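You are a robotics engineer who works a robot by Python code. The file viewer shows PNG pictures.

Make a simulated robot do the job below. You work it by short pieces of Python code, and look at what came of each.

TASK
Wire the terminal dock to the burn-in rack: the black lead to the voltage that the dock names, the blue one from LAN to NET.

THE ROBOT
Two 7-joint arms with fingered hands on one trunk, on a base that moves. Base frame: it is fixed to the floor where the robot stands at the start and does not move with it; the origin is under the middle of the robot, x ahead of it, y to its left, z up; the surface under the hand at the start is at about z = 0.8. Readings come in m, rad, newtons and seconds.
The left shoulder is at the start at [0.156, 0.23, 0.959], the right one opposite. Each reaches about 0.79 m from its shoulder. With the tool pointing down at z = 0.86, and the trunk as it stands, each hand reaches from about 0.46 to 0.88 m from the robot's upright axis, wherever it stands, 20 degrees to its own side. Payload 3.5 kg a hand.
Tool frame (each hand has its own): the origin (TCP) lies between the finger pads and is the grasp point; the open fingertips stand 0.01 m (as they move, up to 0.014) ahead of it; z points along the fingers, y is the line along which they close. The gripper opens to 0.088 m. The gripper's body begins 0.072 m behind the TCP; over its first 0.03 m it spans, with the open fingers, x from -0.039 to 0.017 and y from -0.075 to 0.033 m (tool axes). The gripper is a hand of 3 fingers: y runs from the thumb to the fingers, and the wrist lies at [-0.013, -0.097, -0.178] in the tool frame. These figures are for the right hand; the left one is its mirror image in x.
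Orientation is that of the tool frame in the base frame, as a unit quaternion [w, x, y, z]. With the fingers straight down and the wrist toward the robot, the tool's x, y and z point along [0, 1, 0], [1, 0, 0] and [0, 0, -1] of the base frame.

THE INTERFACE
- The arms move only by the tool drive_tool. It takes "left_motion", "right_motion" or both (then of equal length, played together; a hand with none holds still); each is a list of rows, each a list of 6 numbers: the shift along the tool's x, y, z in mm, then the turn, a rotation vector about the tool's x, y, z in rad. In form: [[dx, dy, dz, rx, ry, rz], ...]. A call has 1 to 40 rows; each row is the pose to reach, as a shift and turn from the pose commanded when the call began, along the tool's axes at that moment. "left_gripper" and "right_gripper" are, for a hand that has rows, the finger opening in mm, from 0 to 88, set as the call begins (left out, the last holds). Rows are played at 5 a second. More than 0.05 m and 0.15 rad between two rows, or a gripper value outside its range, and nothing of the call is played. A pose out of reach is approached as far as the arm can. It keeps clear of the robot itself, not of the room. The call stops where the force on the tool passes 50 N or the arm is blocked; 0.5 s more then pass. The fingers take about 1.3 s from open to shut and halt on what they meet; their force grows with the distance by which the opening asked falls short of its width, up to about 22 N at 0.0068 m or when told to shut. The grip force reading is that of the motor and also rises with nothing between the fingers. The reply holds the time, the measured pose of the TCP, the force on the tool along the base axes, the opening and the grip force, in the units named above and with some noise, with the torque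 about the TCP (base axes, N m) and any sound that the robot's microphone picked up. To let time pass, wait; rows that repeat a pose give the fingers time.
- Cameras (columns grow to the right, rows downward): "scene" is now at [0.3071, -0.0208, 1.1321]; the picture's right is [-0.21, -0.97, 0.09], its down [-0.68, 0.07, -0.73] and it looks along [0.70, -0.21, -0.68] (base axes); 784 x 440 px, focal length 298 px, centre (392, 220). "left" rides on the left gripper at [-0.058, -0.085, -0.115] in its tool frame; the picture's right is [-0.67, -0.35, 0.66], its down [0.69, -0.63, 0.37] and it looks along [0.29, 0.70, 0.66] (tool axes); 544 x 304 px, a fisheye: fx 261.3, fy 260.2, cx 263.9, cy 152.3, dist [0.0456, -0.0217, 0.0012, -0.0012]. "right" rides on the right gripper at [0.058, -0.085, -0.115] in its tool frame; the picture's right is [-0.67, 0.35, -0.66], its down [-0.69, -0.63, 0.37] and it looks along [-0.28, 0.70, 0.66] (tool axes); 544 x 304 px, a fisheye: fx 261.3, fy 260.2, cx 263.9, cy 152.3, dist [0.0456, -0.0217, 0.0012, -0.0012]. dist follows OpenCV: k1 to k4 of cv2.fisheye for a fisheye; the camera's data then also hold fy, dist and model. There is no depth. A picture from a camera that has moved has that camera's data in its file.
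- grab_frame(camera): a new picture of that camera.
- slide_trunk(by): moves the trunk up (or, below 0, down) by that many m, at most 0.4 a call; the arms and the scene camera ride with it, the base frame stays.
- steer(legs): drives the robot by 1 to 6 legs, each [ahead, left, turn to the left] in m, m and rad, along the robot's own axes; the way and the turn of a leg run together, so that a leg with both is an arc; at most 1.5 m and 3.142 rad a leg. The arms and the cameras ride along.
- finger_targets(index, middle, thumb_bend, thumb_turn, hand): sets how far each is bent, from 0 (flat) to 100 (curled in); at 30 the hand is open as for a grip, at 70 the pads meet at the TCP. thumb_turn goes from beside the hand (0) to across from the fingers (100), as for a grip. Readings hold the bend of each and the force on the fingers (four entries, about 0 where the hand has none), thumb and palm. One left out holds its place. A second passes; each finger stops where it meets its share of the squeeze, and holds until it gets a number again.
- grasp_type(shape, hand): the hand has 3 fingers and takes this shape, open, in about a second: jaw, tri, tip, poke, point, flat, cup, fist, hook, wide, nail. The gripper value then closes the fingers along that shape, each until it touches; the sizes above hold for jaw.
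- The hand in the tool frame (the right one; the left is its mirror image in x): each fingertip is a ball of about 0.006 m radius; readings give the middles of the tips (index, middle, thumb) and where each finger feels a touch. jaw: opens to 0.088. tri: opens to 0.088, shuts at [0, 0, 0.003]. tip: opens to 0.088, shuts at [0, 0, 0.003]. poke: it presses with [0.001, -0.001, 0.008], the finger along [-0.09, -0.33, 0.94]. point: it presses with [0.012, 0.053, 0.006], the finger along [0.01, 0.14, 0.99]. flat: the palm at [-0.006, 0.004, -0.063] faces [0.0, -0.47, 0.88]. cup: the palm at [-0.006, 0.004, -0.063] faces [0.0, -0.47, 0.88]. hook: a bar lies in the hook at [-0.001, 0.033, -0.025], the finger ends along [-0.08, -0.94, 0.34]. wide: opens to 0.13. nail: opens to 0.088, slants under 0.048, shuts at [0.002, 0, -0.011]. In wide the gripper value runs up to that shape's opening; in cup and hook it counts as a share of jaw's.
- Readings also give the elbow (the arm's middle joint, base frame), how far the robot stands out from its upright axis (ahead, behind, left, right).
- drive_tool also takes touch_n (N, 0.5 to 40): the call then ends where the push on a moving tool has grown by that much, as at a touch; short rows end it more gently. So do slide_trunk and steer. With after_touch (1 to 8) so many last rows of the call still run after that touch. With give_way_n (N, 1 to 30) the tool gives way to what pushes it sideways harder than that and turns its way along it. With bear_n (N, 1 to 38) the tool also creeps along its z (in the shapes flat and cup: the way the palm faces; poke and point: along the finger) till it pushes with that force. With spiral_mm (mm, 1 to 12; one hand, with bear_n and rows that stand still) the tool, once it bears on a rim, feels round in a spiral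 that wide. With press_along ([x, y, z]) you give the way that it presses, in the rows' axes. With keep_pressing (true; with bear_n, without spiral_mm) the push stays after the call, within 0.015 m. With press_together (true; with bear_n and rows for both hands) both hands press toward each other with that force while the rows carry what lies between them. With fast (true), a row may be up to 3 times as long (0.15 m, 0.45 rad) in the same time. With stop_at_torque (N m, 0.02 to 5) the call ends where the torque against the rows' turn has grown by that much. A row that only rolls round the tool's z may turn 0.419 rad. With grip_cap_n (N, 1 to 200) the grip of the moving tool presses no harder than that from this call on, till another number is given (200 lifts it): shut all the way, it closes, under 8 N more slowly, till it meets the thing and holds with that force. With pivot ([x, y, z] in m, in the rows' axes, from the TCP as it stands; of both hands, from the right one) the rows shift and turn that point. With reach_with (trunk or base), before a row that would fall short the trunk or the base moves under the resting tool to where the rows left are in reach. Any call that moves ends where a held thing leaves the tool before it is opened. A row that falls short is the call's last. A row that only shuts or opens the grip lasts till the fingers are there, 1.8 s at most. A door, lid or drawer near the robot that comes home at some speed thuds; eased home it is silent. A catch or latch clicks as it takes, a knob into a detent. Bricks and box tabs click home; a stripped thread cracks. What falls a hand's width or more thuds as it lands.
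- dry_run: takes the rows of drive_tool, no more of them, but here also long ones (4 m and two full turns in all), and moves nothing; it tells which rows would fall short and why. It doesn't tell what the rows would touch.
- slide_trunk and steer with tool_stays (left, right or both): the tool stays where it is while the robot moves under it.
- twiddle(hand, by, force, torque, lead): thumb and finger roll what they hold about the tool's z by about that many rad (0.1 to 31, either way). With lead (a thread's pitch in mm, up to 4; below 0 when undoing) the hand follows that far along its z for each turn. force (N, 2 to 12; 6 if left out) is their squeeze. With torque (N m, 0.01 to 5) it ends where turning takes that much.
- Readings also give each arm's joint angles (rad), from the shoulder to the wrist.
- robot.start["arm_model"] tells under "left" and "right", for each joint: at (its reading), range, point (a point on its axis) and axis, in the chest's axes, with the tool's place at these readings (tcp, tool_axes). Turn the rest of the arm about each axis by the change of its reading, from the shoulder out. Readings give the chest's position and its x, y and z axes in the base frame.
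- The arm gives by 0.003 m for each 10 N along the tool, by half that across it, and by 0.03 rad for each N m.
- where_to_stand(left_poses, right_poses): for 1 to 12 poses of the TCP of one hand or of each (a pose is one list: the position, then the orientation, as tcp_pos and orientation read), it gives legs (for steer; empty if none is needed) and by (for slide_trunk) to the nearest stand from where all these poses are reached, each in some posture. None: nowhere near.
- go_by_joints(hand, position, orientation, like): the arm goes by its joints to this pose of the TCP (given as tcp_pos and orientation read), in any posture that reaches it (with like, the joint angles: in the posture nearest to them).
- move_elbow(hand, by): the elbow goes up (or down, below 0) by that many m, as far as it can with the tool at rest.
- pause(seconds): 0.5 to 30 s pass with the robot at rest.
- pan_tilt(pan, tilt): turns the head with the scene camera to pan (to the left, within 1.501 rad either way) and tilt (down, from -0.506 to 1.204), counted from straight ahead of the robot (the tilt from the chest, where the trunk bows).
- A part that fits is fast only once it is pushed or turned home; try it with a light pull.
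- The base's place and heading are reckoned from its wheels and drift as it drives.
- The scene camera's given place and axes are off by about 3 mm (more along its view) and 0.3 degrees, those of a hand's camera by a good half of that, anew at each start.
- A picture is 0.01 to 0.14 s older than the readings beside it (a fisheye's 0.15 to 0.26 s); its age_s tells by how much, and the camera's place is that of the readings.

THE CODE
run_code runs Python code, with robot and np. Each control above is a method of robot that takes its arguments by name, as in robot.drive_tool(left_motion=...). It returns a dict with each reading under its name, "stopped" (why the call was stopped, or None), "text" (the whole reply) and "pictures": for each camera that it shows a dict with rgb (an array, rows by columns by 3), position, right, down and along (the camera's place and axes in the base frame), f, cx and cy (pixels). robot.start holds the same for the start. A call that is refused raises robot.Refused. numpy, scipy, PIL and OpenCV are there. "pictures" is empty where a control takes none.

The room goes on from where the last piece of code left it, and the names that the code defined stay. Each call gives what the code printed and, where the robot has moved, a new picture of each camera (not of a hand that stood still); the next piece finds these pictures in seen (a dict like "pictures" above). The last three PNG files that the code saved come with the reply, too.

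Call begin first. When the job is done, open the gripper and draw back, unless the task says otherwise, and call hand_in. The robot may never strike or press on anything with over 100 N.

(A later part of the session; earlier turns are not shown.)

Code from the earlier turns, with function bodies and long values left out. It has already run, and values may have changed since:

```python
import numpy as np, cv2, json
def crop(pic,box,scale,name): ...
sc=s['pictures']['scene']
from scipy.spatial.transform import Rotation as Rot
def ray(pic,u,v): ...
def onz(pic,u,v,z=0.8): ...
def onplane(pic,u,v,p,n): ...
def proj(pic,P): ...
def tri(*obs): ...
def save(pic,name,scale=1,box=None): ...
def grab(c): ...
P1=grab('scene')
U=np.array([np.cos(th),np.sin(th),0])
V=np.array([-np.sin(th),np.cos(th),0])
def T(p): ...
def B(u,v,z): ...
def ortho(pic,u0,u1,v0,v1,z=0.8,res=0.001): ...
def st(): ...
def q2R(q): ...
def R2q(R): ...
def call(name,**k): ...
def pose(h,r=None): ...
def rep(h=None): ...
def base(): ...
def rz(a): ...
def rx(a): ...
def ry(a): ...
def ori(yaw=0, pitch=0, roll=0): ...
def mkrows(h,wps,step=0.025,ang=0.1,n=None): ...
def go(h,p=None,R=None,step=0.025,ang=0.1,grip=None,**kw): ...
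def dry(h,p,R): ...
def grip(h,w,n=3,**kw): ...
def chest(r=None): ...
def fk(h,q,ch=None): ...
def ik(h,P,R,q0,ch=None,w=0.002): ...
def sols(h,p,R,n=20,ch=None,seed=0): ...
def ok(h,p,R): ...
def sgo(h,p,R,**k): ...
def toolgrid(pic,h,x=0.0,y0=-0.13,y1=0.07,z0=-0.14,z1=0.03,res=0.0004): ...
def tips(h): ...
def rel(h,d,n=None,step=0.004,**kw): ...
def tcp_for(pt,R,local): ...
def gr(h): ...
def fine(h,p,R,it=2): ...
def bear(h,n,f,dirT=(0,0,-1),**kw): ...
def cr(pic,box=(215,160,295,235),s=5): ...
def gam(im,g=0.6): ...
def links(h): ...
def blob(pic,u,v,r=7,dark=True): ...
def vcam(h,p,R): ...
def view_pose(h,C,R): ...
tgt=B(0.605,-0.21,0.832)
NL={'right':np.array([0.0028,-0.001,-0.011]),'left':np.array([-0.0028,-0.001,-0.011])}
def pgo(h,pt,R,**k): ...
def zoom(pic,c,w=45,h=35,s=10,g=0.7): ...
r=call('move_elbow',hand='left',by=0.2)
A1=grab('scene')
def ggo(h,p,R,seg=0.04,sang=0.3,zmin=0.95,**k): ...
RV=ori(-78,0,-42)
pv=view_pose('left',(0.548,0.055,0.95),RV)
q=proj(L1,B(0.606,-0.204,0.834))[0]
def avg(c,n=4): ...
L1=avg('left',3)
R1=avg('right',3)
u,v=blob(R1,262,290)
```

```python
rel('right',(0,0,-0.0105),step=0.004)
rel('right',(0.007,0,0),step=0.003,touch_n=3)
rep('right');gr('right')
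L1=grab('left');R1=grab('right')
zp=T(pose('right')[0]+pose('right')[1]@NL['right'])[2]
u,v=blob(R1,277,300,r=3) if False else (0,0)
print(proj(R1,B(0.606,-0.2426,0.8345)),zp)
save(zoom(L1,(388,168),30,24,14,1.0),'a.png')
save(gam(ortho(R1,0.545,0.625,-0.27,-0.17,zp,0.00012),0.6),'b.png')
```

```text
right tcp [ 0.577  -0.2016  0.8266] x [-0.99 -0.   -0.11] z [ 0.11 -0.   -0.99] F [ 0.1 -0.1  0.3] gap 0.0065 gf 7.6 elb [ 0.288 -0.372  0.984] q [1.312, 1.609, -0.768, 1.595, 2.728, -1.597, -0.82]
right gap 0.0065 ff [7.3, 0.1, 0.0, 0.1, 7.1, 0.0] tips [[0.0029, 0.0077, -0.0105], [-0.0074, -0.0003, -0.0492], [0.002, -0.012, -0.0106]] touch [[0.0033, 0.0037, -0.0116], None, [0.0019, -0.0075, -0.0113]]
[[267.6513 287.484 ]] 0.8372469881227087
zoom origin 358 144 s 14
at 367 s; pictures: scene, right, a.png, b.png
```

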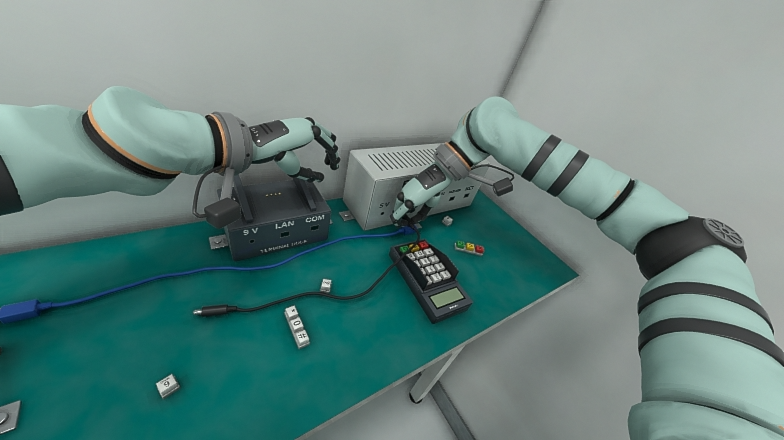

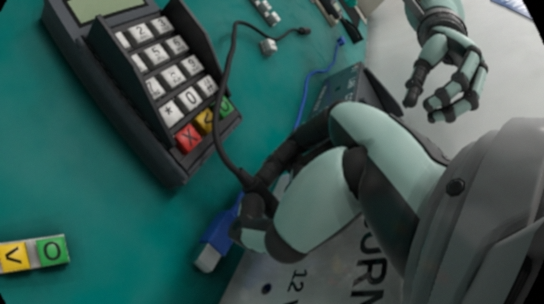

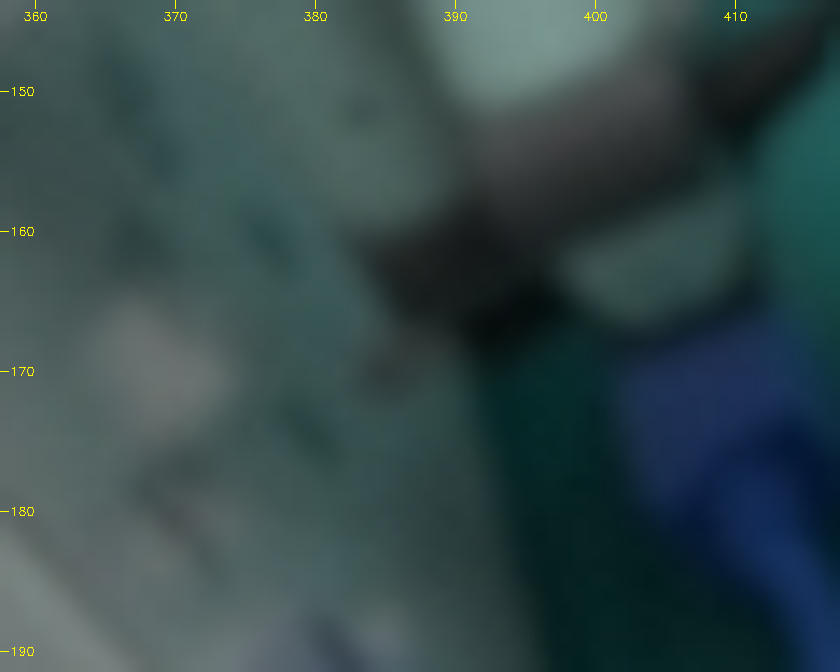

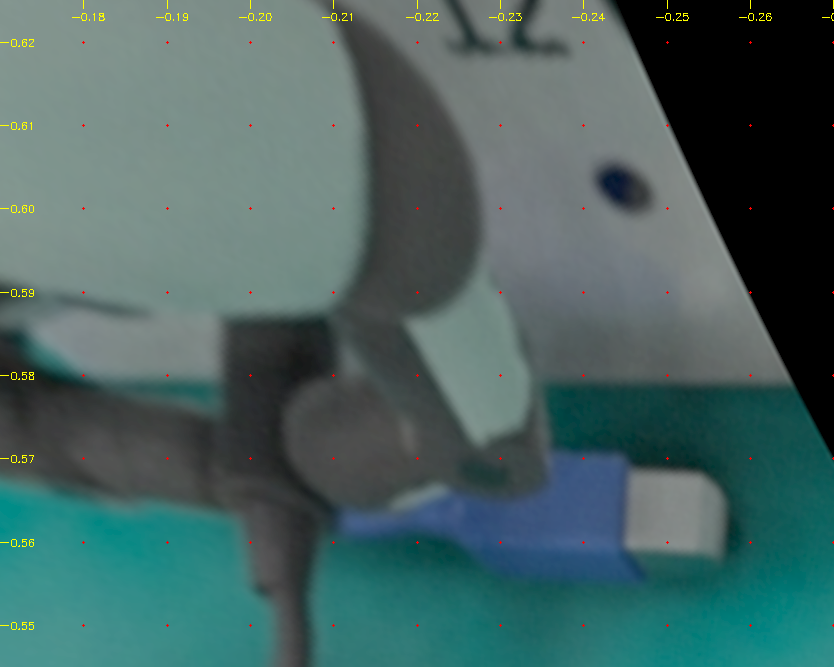

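```python
for px in [(552,243.5),(577.5,246.7),(602.5,250),(635,254),(664,257.5),(693,261.5)]:
    print(T(onplane(sc,*blob(sc,*px,r=5 if px[0]<620 else 8),B(0.615,0,0),U)))
rel('right',(0,-0.0025,-0.0008),n=2)
def mf(h,t=1.0):
    r=call('pause',seconds=t); return T(np.array(r[h+'_mean force'])).round(2)
F0=mf('right');rep('right')
r=rel('right',(0.009,0,0),step=0.0007,touch_n=2.5)
print('F',mf('right')-F0);rep('right');gr('right')
L1=grab('left');R1=grab('right')
save(zoom(L1,(388,168),30,24,14,1.0),'a.png')
def pz(h): return T(pose(h)[0]+pose(h)[1]@NL[h])
save(gam(ortho(R1,0.545,0.625,-0.27,-0.17,pz('right')[2],0.00012),0.6),'b.png')
```

```text
[ 0.615  -0.1711  0.8335]
[ 0.615  -0.2084  0.8335]
[ 0.615  -0.2456  0.8332]
[ 0.615  -0.2953  0.8333]
[ 0.615  -0.3375  0.8331]
[ 0.615  -0.3796  0.8333]
right tcp [ 0.5785 -0.2045  0.8266] x [-0.99 -0.   -0.11] z [ 0.11 -0.   -0.99] F [-0.1 -0.3  0.3] gap 0.0065 gf 8.6 elb [ 0.288 -0.372  0.984] q [1.311, 1.607, -0.768, 1.587, 2.73, -1.602, -0.827]
F [-2.34 -0.37 -0.12]
right tcp [ 0.5863 -0.204   0.8268] x [-0.99 -0.   -0.11] z [ 0.11 -0.   -0.99] F [-2.3 -0.4  0.3] gap 0.0066 gf 8.4 elb [ 0.295 -0.366  0.983] q [1.33, 1.578, -0.771, 1.553, 2.723, -1.625, -0.817]
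right gap 0.0066 ff [7.1, 0.0, 0.0, 0.1, 7.5, 0.0] tips [[0.0029, 0.0077, -0.0105], [-0.0074, -0.0003, -0.0492], [0.0027, -0.0128, -0.0112]] touch [[0.0029, 0.0034, -0.0102], None, [0.003, -0.0085, -0.0114]]
zoom origin 358 144 s 14
at 372 s; pictures: scene, right, a.png, b.png
```

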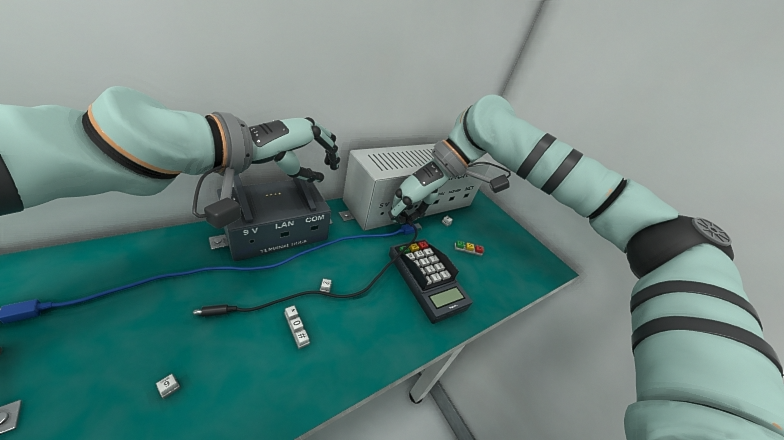

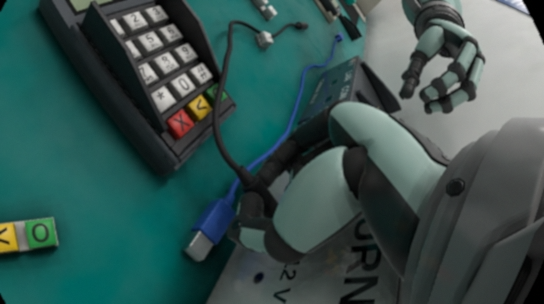

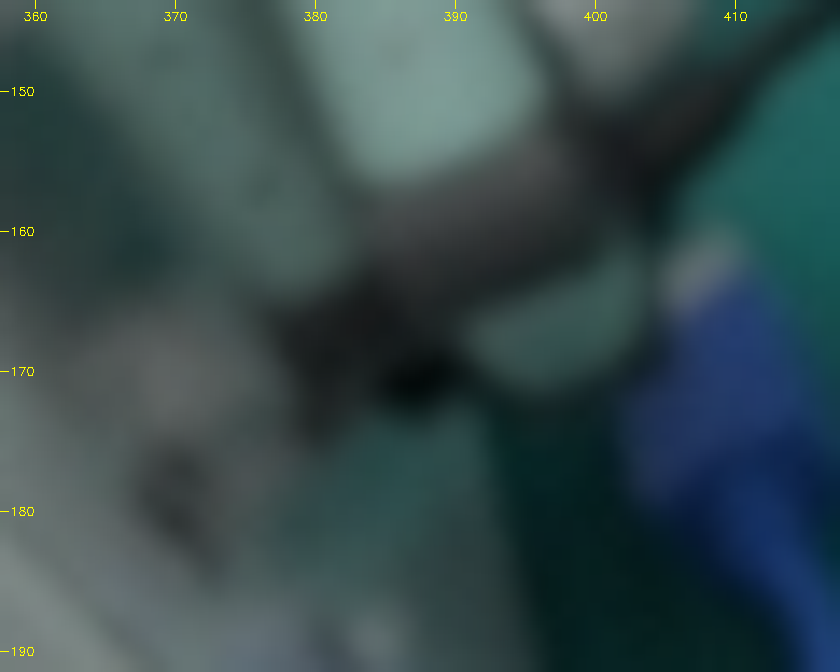

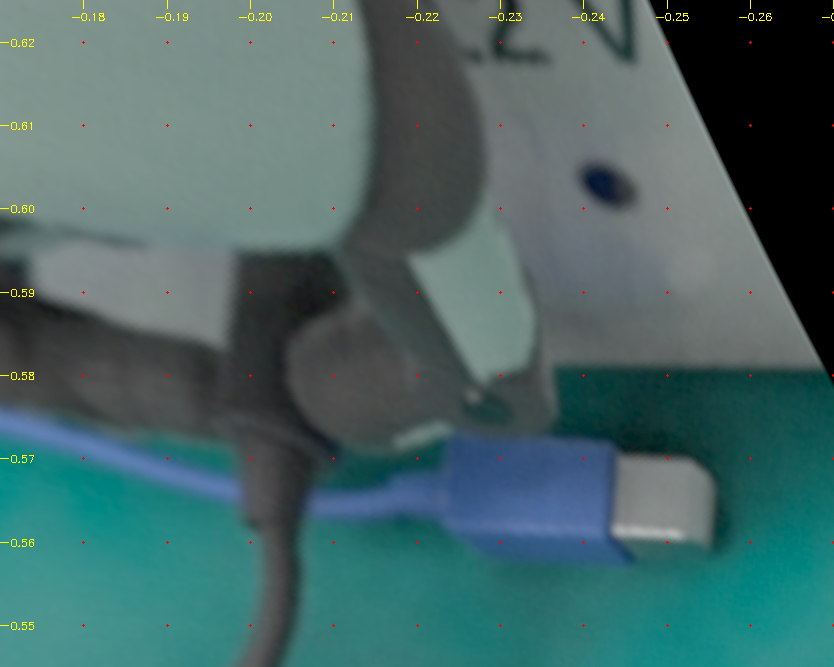

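```python
grip('right',0,4,grip_cap_n=14);gr('right')
def snd(r):
    for l in r['text'].split('\n'):
        if 'sound' in l.lower() or 'click' in l.lower() or 'heard' in l.lower(): print('  >>',l)
for i in range(6):
    r=rel('right',(0.0012,0,0),n=2);snd(r)
    F=mf('right',0.6)-F0; print(i,T(pose('right')[0]),F,st()['right_finger forces'])
    if F[0]<-9: break
L1=grab('left');R1=grab('right');gr('right')
save(zoom(L1,(388,168),30,24,14,1.0),'a.png')
save(gam(ortho(R1,0.545,0.625,-0.27,-0.17,pz('right')[2],0.00012),0.6),'b.png')
```

```text
right gap 0.0059 ff [14.5, 0.0, 0.0, 0.0, 13.1, 0.0] tips [[0.0037, 0.006, -0.0108], [-0.0074, -0.0003, -0.0492], [0.0027, -0.0128, -0.0112]] touch [[0.0013, 0.004, -0.0103], None, [0.0036, -0.0073, -0.0113]]
0 [ 0.5862 -0.2045  0.8269] [-3.92  1.13 -0.68] [14.5, 0.1, 0.1, 0.1, 13.0, 0.0]
1 [ 0.5872 -0.2037  0.8266] [-4.93  1.55 -0.48] [14.2, 0.0, 0.0, 0.1, 12.9, 0.0]
2 [ 0.5876 -0.2041  0.8272] [-5.11 -0.91 -0.01] [12.3, 0.0, 0.1, 0.0, 13.1, 0.0]
3 [ 0.5884 -0.2046  0.8273] [-8.13 -0.54  0.35] [12.4, 0.0, 0.1, 0.0, 13.4, 0.0]
4 [ 0.5899 -0.2052  0.8261] [-9.6  -0.22  0.69] [12.7, 0.1, 0.0, 0.0, 13.2, 0.1]
right gap 0.0059 ff [12.7, 0.1, 0.0, 0.0, 13.2, 0.1] tips [[0.0041, 0.007, -0.0108], [-0.0074, -0.0003, -0.0492], [0.0027, -0.0128, -0.0112]] touch [[0.0039, 0.0035, -0.0113], None, [0.0028, -0.008, -0.0109]]
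zoom origin 358 144 s 14
at 379 s; pictures: scene, right, a.png, b.png
```

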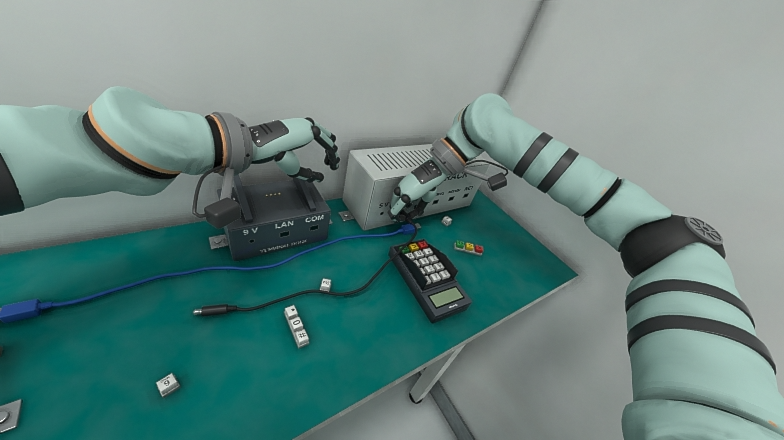

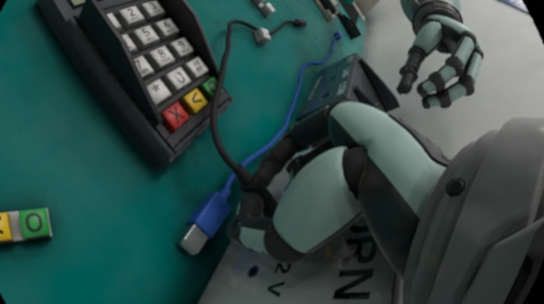

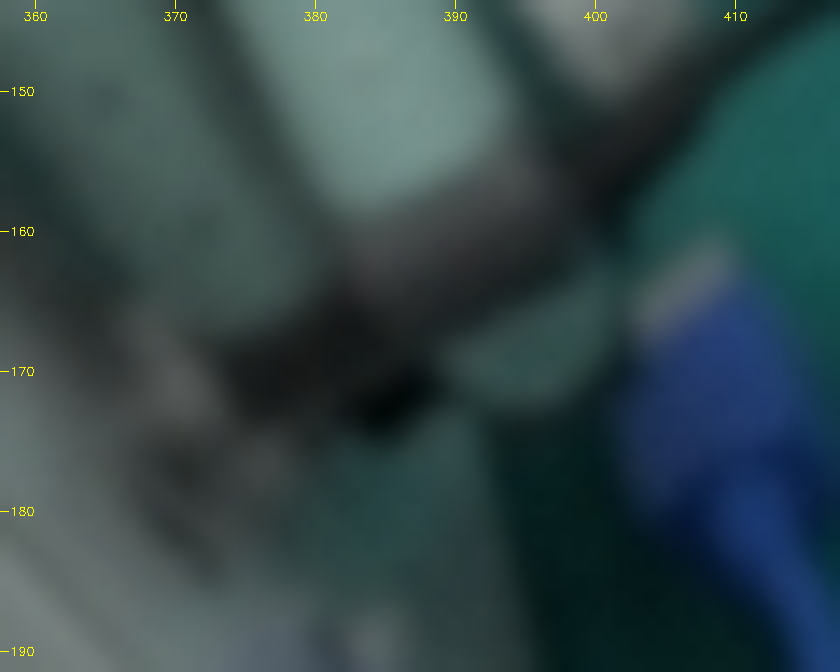

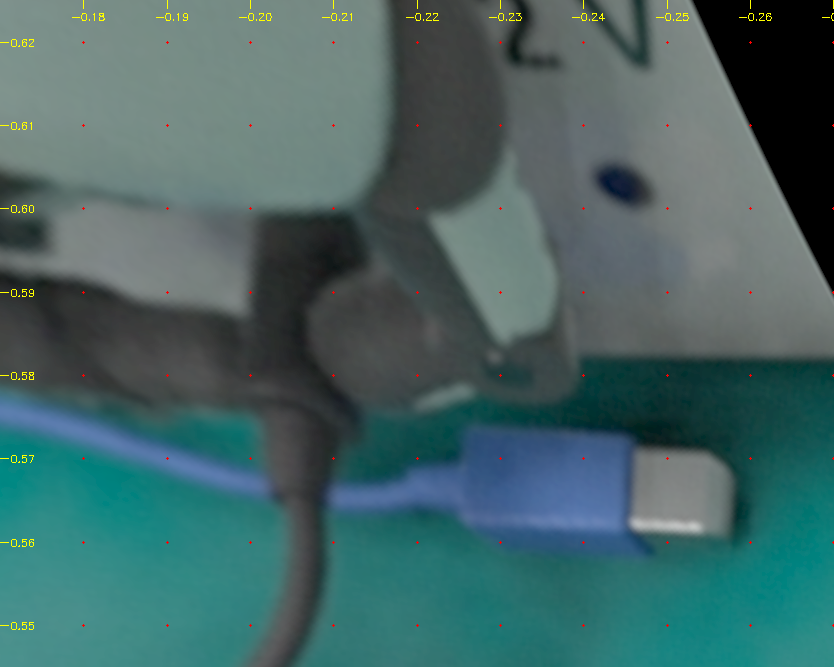

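```python
for i in range(4):
    r=rel('right',(0.0008,0,0),n=2);snd(r)
    F=mf('right',0.6)-F0; snd(st()); print(i,T(pose('right')[0]),F,st()['right_finger forces'],st()['right_touch'])
    if F[0]<-14.5: break
print(r['text'][-900:])
L1=grab('left');R1=grab('right');gr('right')
save(zoom(L1,(388,168),30,24,14,0.8),'a.png')
save(gam(ortho(R1,0.545,0.625,-0.27,-0.17,pz('right')[2],0.00012),0.6),'b.png')
```

```text
0 [ 0.5912 -0.2043  0.8271] [-10.85  -0.47   0.22] [13.0, 0.1, 0.0, 0.1, 13.3, 0.0] [[0.0043, 0.005, -0.0107], None, [0.0034, -0.0079, -0.0105]]
1 [ 0.5912 -0.2043  0.8271] [-10.38  -0.54   0.15] [13.0, 0.1, 0.0, 0.1, 13.4, 0.0] [[0.0041, 0.004, -0.011], None, [0.0032, -0.0081, -0.0113]]
2 [ 0.5914 -0.2056  0.8266] [-11.74  -0.35   0.34] [12.8, 0.0, 0.0, 0.1, 13.4, 0.0] [[0.0038, 0.0049, -0.0116], None, [0.003, -0.0085, -0.0105]]
3 [ 0.5932 -0.2053  0.8268] [-8.69 -0.09 -0.43] [13.0, 0.0, 0.1, 0.0, 13.4, 0.0] [[0.004, 0.0042, -0.0111], None, [0.0023, -0.0074, -0.011]]
8, -0.008]
right_ft_force: [-8.3, 2.0, 0.8]
right_moment: [-0.01, -0.07, 0.0]
right_finger_gap: 0.0059
right_finger_force: 14.0
right_shape: nail
right_bend: [75.0, 100.0, 50.0, 100.0]
right_finger forces: [12.8, 0.1, 0.0, 0.1, 13.3, 0.0]
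right_fingertips: [[0.0041, 0.007, -0.0108], [-0.0074, -0.0003, -0.0492], [0.0027, -0.0128, -0.0112]]
right_touch: [[0.004, 0.0045, -0.0106], -, [0.0042, -0.0078, -0.0107]]
right_joint angles: [1.351, 1.546, -0.778, 1.508, 2.716, -1.653, -0.81]
right_elbow: [0.1869, -0.4338, 0.9776]
right joints allow a turn about the tool's z of: [2.793, -0.349]
trunk travel left (down, up): [-0.064, 0.391]
robot x, y, heading: [0.0493, 0.1305, -0.286]
stands out: [0.642, 0.262, 0.307, 0.566]
chest position: [0.1425, 0.1015, 0.9604]
chest axes: [[0.8798, -0.2573, -0.3996], [0.2814, 0.9596, 0.0017], [0.383, -0.1139, 0.9167]]
head pan, tilt: [-0.6, 0.353]
stops so far: 2
right gap 0.0059 ff [13.0, 0.0, 0.1, 0.0, 13.4, 0.0] tips [[0.0041, 0.007, -0.0108], [-0.0074, -0.0003, -0.0492], [0.0027, -0.0128, -0.0112]] touch [[0.004, 0.0042, -0.0111], None, [0.0023, -0.0074, -0.011]]
zoom origin 358 144 s 14
at 383 s; pictures: scene, right, a.png, b.png
```

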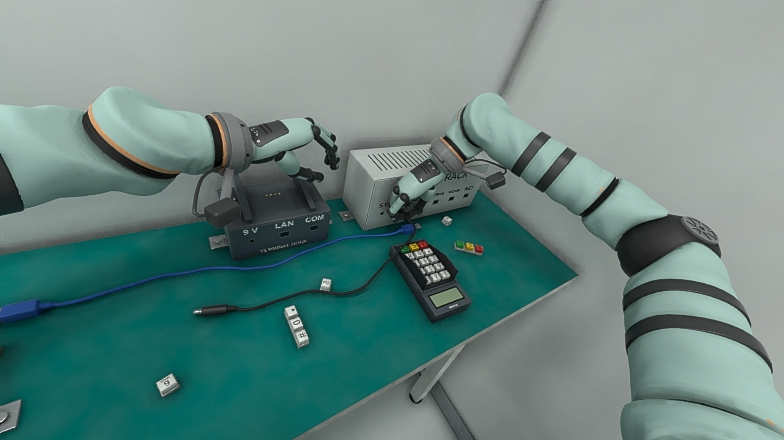

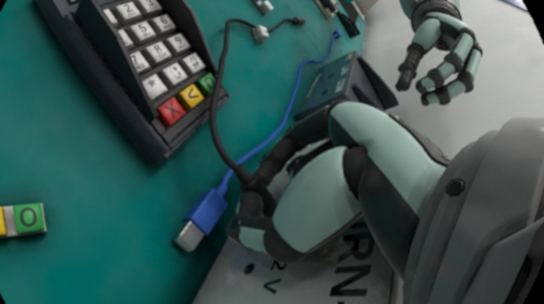

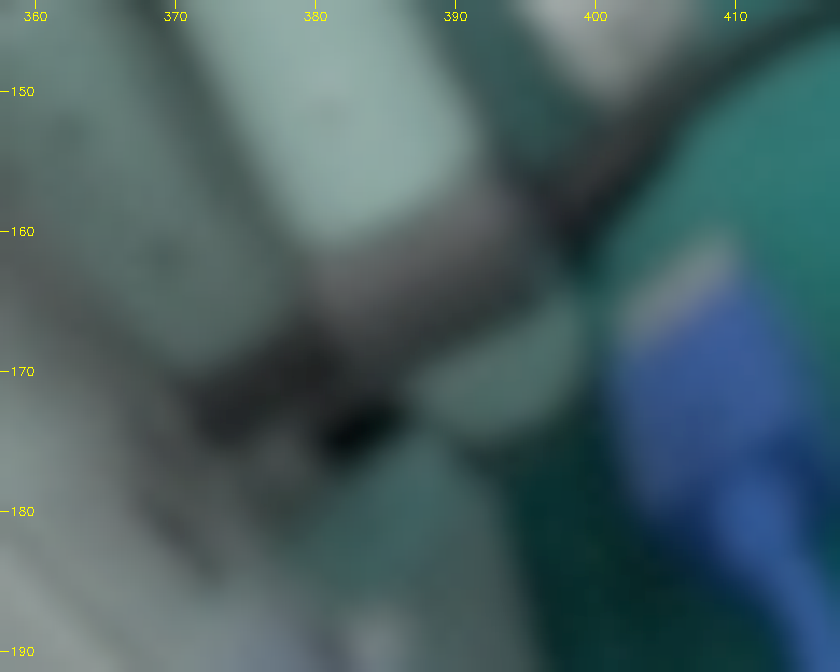

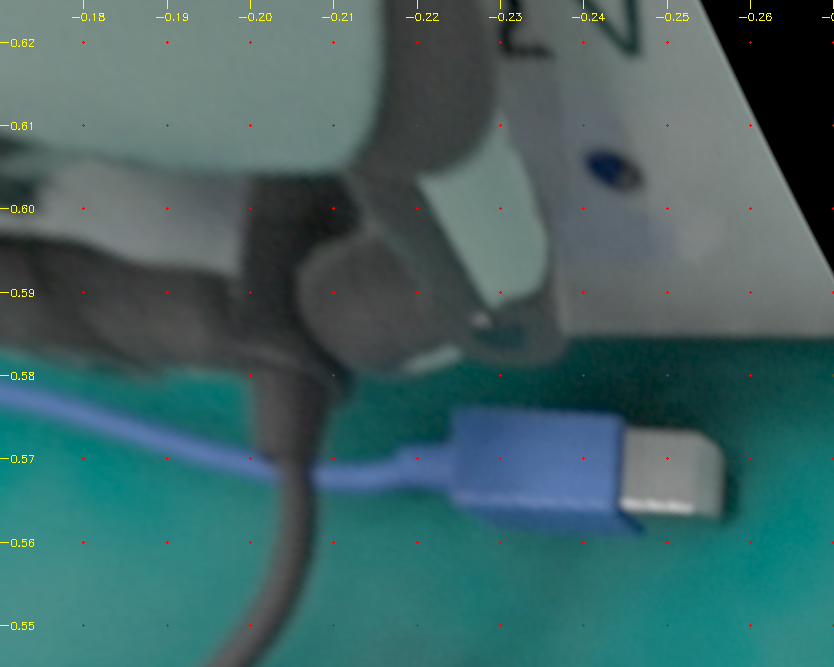

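```python
for i in range(7):
    r=rel('right',(0.0008,0,0),n=2);snd(r)
    F=mf('right',0.6)-F0; snd(st()); print(i,T(pose('right')[0]),F,st()['right_finger forces'],st()['right_touch'])
    if F[0]<-15: break
L1=grab('left');R1=grab('right');gr('right')
save(zoom(L1,(388,168),30,24,14,0.8),'a.png')
save(gam(ortho(R1,0.545,0.625,-0.27,-0.17,pz('right')[2],0.00012),0.6),'b.png')
```

```text
>> heard: snap
0 [ 0.5937 -0.2044  0.8263] [-8.87 -0.12  0.26] [12.8, 0.0, 0.1, 0.1, 13.5, 0.1] [[0.0038, 0.0039, -0.011], None, [0.0029, -0.0085, -0.011]]
1 [ 0.5936 -0.2045  0.8267] [-8.54 -0.06 -0.79] [13.2, 0.0, 0.1, 0.0, 13.3, 0.1] [[0.004, 0.0041, -0.0107], None, [0.0028, -0.0073, -0.0108]]
2 [ 0.5956 -0.2041  0.8265] [-10.77   0.13  -0.85] [13.1, 0.6, 0.1, 0.0, 13.2, 0.0] [[0.0016, 0.0037, -0.0101], [-0.0136, 0.0215, -0.0254], [0.0043, -0.0075, -0.0106]]
3 [ 0.5948 -0.2044  0.826 ] [-12.91   0.36  -0.38] [13.4, 1.0, 0.1, 0.1, 12.7, 0.3] [[0.0021, 0.0039, -0.0106], [-0.0162, 0.0201, -0.0256], [0.0046, -0.0081, -0.0109]]
4 [ 0.5964 -0.205   0.8269] [-13.18  -0.38  -1.67] [13.5, 1.5, 0.0, 0.1, 14.0, 0.5] [[0.0031, 0.0041, -0.01], [-0.0153, 0.0196, -0.0248], [0.0037, -0.0077, -0.0109]]
5 [ 0.5966 -0.2051  0.8267] [-15.91   0.46  -0.11] [13.7, 2.2, 0.1, 0.0, 14.4, 0.6] [[0.0033, 0.004, -0.0095], [-0.0149, 0.0202, -0.0245], [0.0038, -0.0077, -0.0111]]
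right gap 0.0064 ff [13.7, 2.2, 0.1, 0.0, 14.4, 0.6] tips [[0.0035, 0.0071, -0.0105], [-0.0074, -0.0003, -0.0492], [0.0031, -0.0111, -0.0128]] touch [[0.0033, 0.004, -0.0095], [-0.0149, 0.0202, -0.0245], [0.0038, -0.0077, -0.0111]]
zoom origin 358 144 s 14
at 390 s; pictures: scene, a.png, b.png
```

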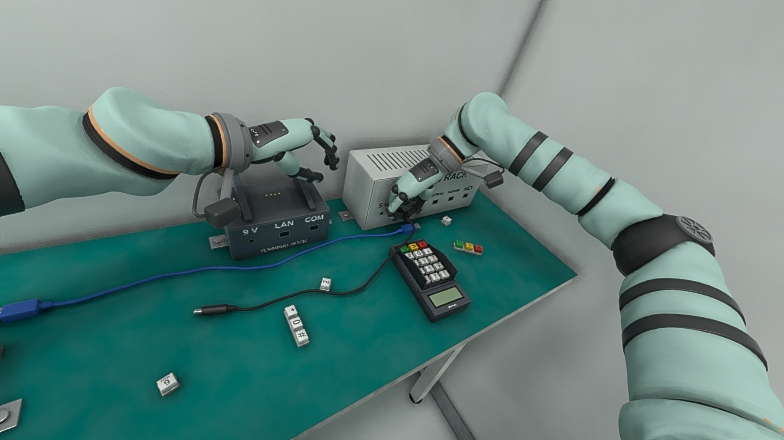

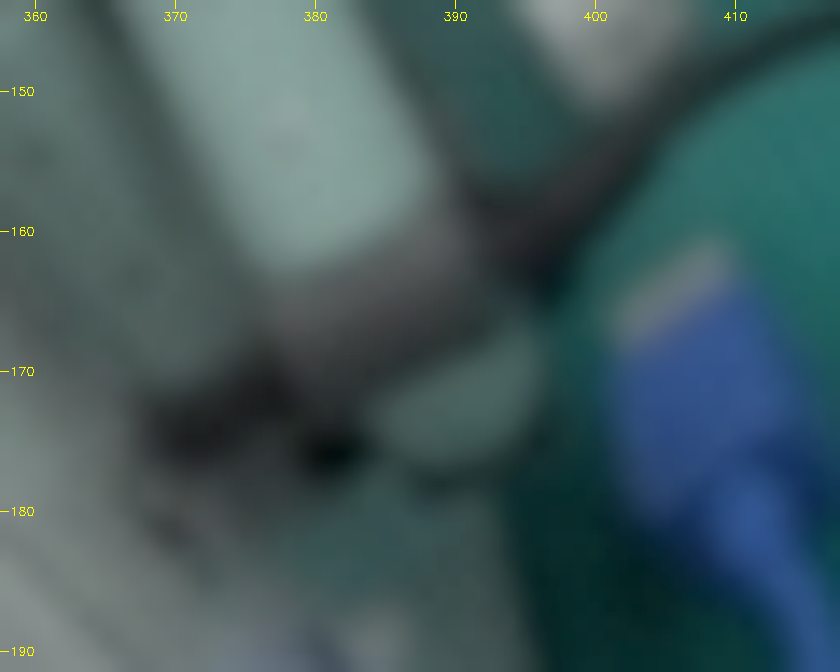

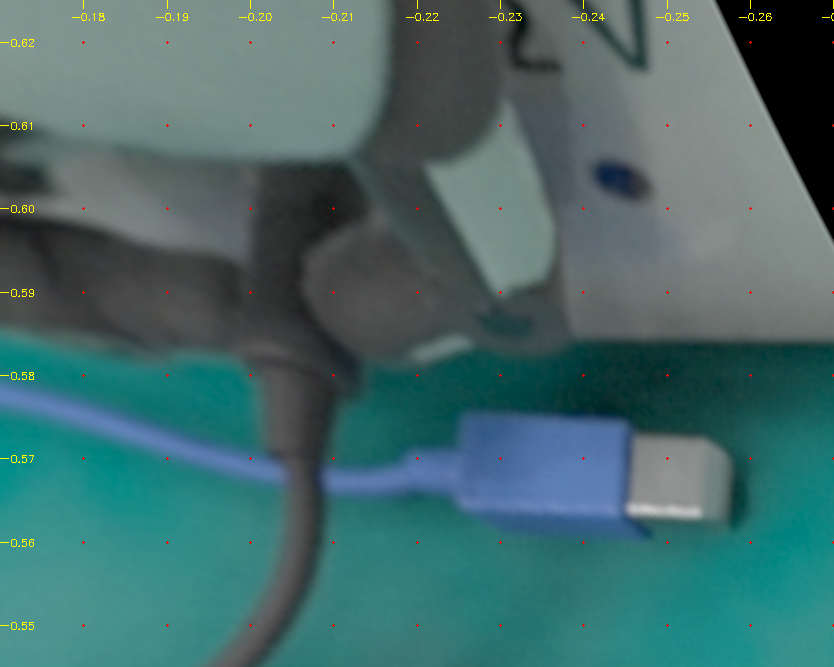

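```python
for i in range(9):
    r=rel('right',(-0.0009,0,0),n=2);snd(r)
    F=mf('right',0.6)-F0; snd(st()); print(i,T(pose('right')[0]),F)
    if F[0]>1.8: break
R1=grab('right');save(gam(ortho(R1,0.545,0.625,-0.27,-0.17,pz('right')[2],0.00012),0.6),'b.png')
rel('right',(0.0007,0,0),n=1)
r=grip('right',24,6,grip_cap_n=200);snd(r);gr('right')
r=rel('right',(-0.004,0,0.03),step=0.005);snd(r)
r=rel('right',(-0.025,0.0,0.02),step=0.01);snd(r)
rep('right')
R1=grab('right');save(gam(R1['rgb'],0.8),'a.png',2.5)
L1=grab('left');save(zoom(L1,(388,168),30,24,14,0.8),'c.png')
```

```text
0 [ 0.5966 -0.2051  0.8267] [-16.19   0.48  -0.33]
1 [ 0.5964 -0.2054  0.8265] [-12.66   1.    -0.05]
2 [ 0.5959 -0.2049  0.8263] [-8.61 -0.15  0.21]
3 [ 0.5959 -0.205   0.8265] [-8.71  0.   -1.3 ]
4 [ 0.5955 -0.2049  0.8265] [-5.91 -1.19 -0.84]
5 [ 0.5943 -0.2066  0.8274] [-3.96 -1.18 -0.8 ]
6 [ 0.5937 -0.2066  0.8271] [-0.91 -1.41 -0.62]
7 [ 0.5938 -0.2053  0.8262] [ 0.64 -1.52 -0.05]
8 [ 0.5935 -0.2052  0.826 ] [ 3.46 -2.02 -0.44]
right gap 0.0244 ff [0.0, 0.1, 0.0, 0.1, 0.0, 0.1] tips [[0.0012, 0.0182, -0.0109], [-0.0073, -0.0033, -0.0396], [0.0009, -0.0185, -0.0107]] touch None
right tcp [ 0.5619 -0.2041  0.8774] x [-0.99 -0.   -0.11] z [ 0.11 -0.   -0.99] F [0.2 0.5 0.1] gap 0.0244 gf 0.1 elb [ 0.277 -0.372  1.009] q [1.398, 1.667, -0.764, 1.611, 2.817, -1.693, -0.731]
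zoom origin 358 144 s 14
at 407 s; pictures: scene, right, b.png, a.png, c.png
```

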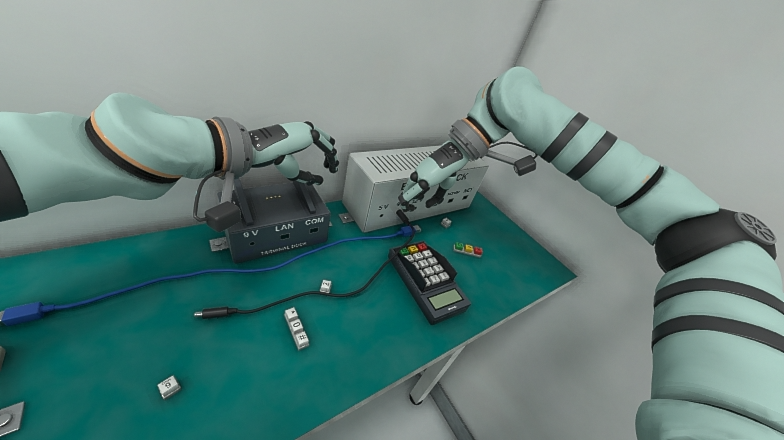

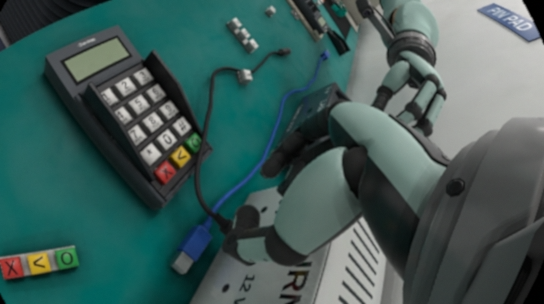

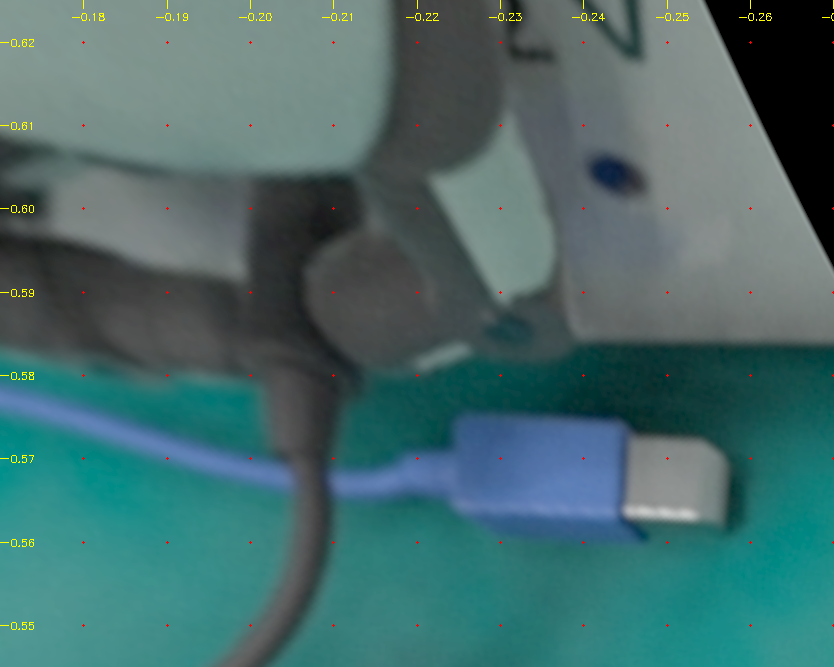

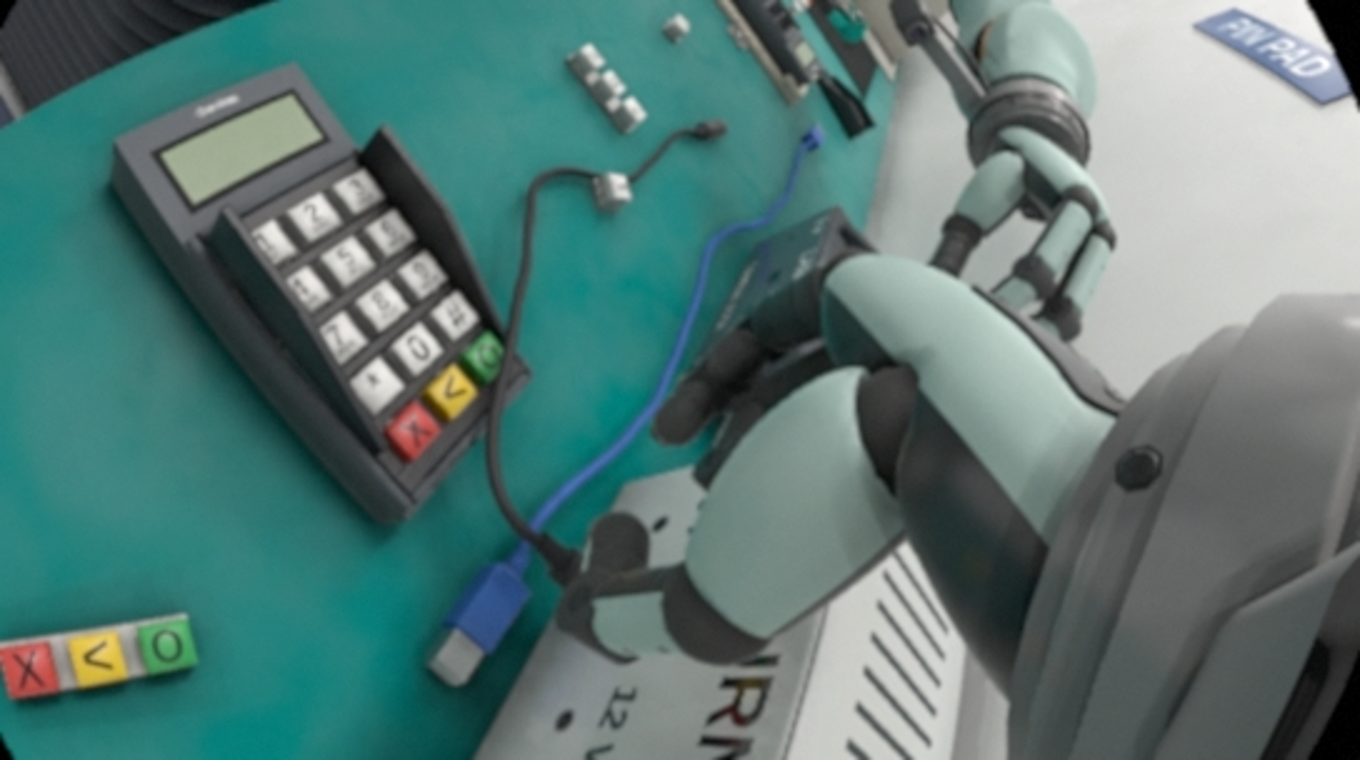

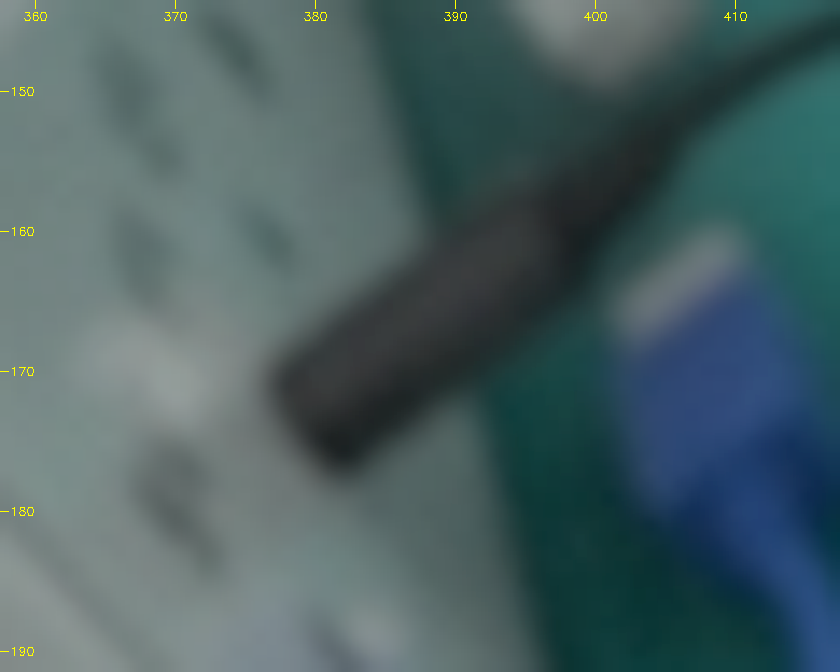

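```python
sgo('right',(0.53,-0.19,0.93),ori(80,-6));rep('right')
ggo('left',(0.57,0.05,0.98),ori(-55,0,-25));rep('left')
ggo('left',(0.54,0.12,0.95),ori(-15,0,0));rep('left');links('left')
call('pan_tilt',pan=-0.1,tilt=0.4)
A1=grab('scene');save(ortho(A1,0.42,0.72,-0.3,0.3,0.803,0.0005),'a.png')
```

```text
right tcp [ 0.532  -0.1914  0.9306] x [-0.98  0.17 -0.1 ] z [ 0.1  -0.02 -0.99] F [-0.3  0.6 -0.3] gap 0.0244 gf 0.1 elb [ 0.237 -0.377  1.04 ] q [1.44, 1.82, -0.714, 1.772, 2.827, -1.6, -0.518]
left tcp [0.5689 0.0505 0.9792] x [0.82 0.58 0.  ] z [ 0.25 -0.34 -0.91] F [-0.2  0.6  1.6] gap 0.0127 gf 0.1 elb [0.329 0.405 1.227] q [2.978, 0.784, -2.279, 1.909, 0.279, -0.089, 2.328]
left tcp [0.5403 0.1201 0.9503] x [0.26 0.97 0.  ] z [ 0.  0. -1.] F [-0.2  0.9 -0.5] gap 0.0127 gf 0.1 elb [0.38  0.437 1.179] q [2.667, 0.876, -1.719, 1.918, 1.974, -1.342, 1.756]
left links [[np.float64(0.38), np.float64(0.43), np.float64(1.18)], [np.float64(0.42), np.float64(0.34), np.float64(1.18)], [np.float64(0.44), np.float64(0.16), np.float64(1.13)]] out [0.573, 0.262, 0.352, 0.586]
at 417 s; pictures: scene, right, left, a.png
```

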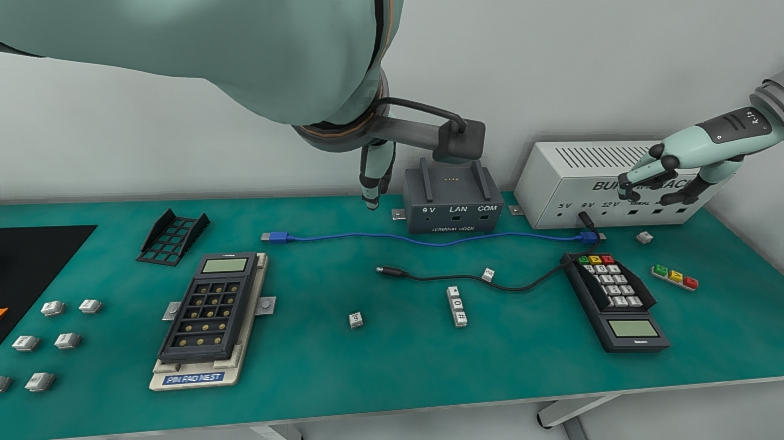

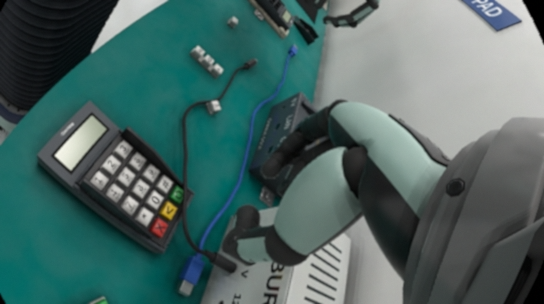

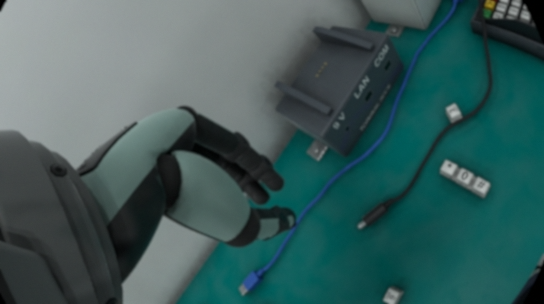

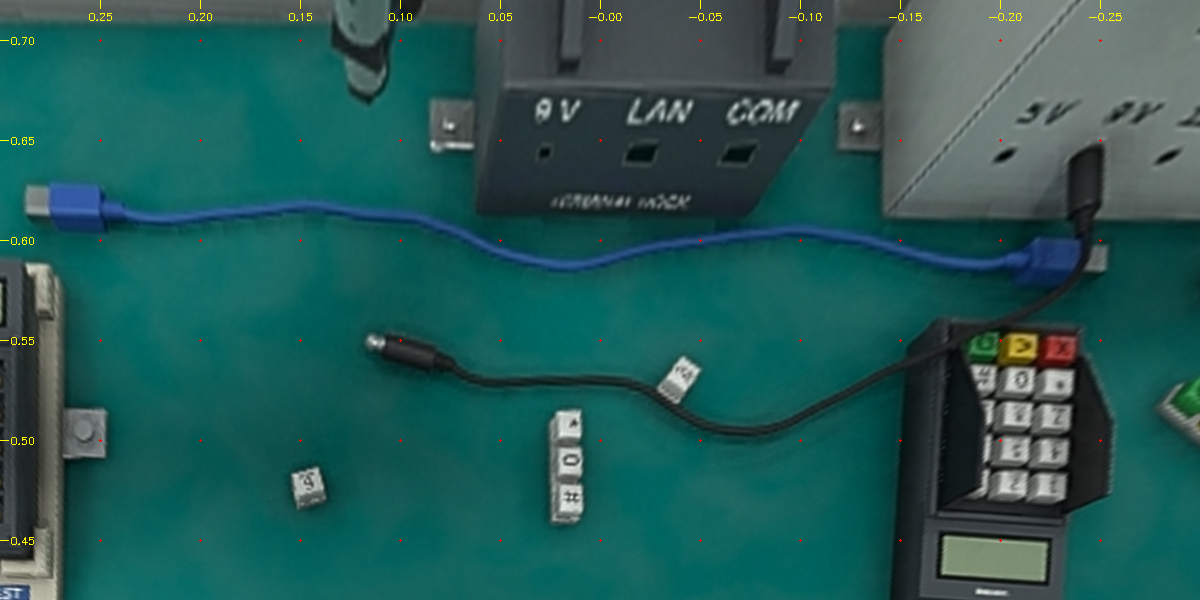

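```python
call('grasp_type',shape='nail',hand='left')
grip('left',22,7)
Rg=ori(-14.6,5,0)
ggo('left',tcp_for((0.535,0.105,0.87),Rg,NL['left']),Rg);rep('left');gr('left')
L1=avg('left',2);save(gam(ortho(L1,0.49,0.60,0.02,0.15,0.806,0.00015),0.7),'c.png')
```

```text
left tcp [0.5373 0.1088 0.8606] x [0.25 0.96 0.09] z [ 0.02  0.09 -1.  ] F [ 0.5  0.4 -0.6] gap 0.0208 gf 0.0 elb [0.405 0.395 1.154] q [2.573, 0.721, -1.813, 1.981, 1.745, -1.318, 1.97]
left gap 0.0208 ff [0.1, 0.0, 0.1, 0.0, 0.0, 0.0] tips [[-0.0009, 0.0164, -0.01], [0.0078, -0.0031, -0.0402], [-0.0018, -0.0168, -0.0105]] touch None
at 424 s; pictures: scene, left, c.png
```

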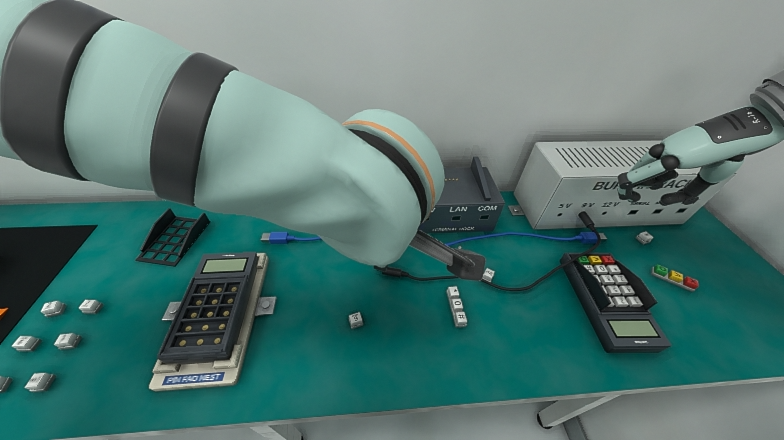

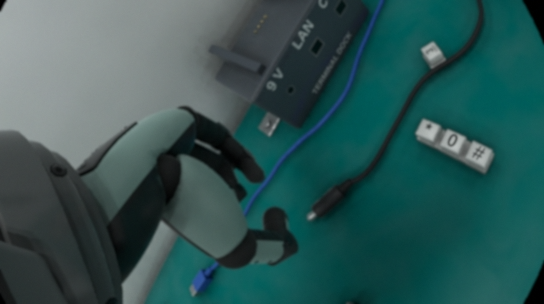

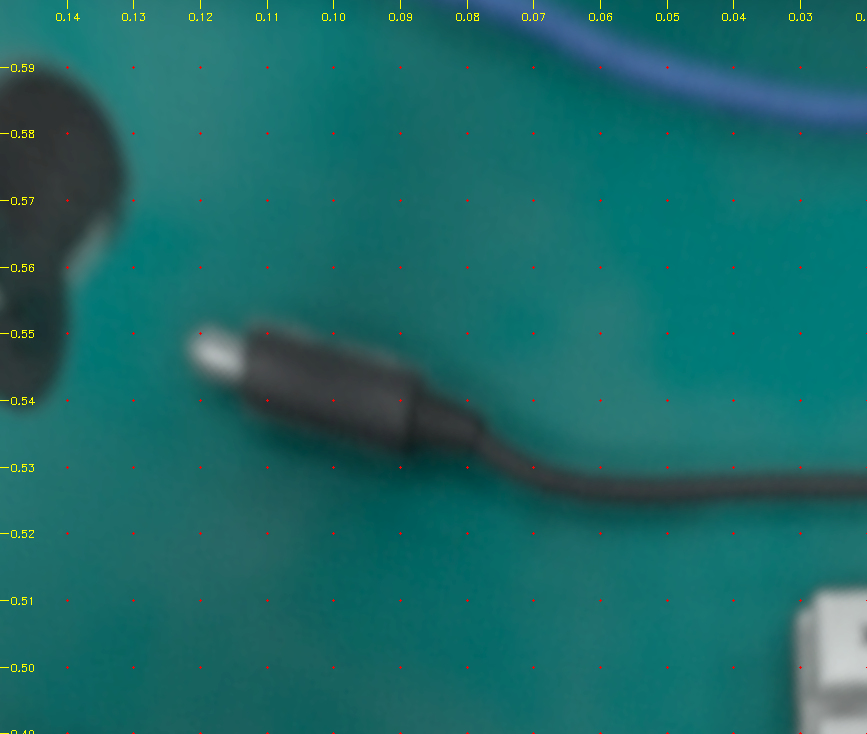

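```python
NL['left']=np.array([-0.0022,-0.0005,-0.011])
Rg=ori(-15.7,5,0)
ggo('left',tcp_for((0.5403,0.0944,0.83),Rg,NL['left']),Rg,step=0.012)
fine('left',tcp_for((0.5403,0.0944,0.8115),Rg,NL['left']),Rg)
bear('left',8,3);rep('left');print(tips('left'));gr('left')
L1=avg('left',2);save(gam(ortho(L1,0.50,0.59,0.04,0.14,0.806,0.00012),0.6),'c.png')
```

```text
left tcp [0.5413 0.0986 0.7966] x [0.27 0.96 0.09] z [ 0.03  0.09 -1.  ] F [0.7 0.5 1.3] gap 0.0226 gf 0.0 elb [0.432 0.371 1.117] q [2.449, 0.628, -1.862, 1.97, 1.55, -1.286, 2.08]
[[0.5564 0.091  0.8076]
 [0.5392 0.1034 0.8373]
 [0.5249 0.1008 0.8088]]
left gap 0.0226 ff [1.8, 0.0, 0.1, 0.0, 0.0, 0.0] tips [[-0.0021, 0.0167, -0.0112], [0.0078, -0.0031, -0.0402], [-0.0012, -0.0163, -0.0125]] touch [[-0.0054, 0.0137, -0.0052], None, None]
at 429 s; pictures: scene, left, c.png
```

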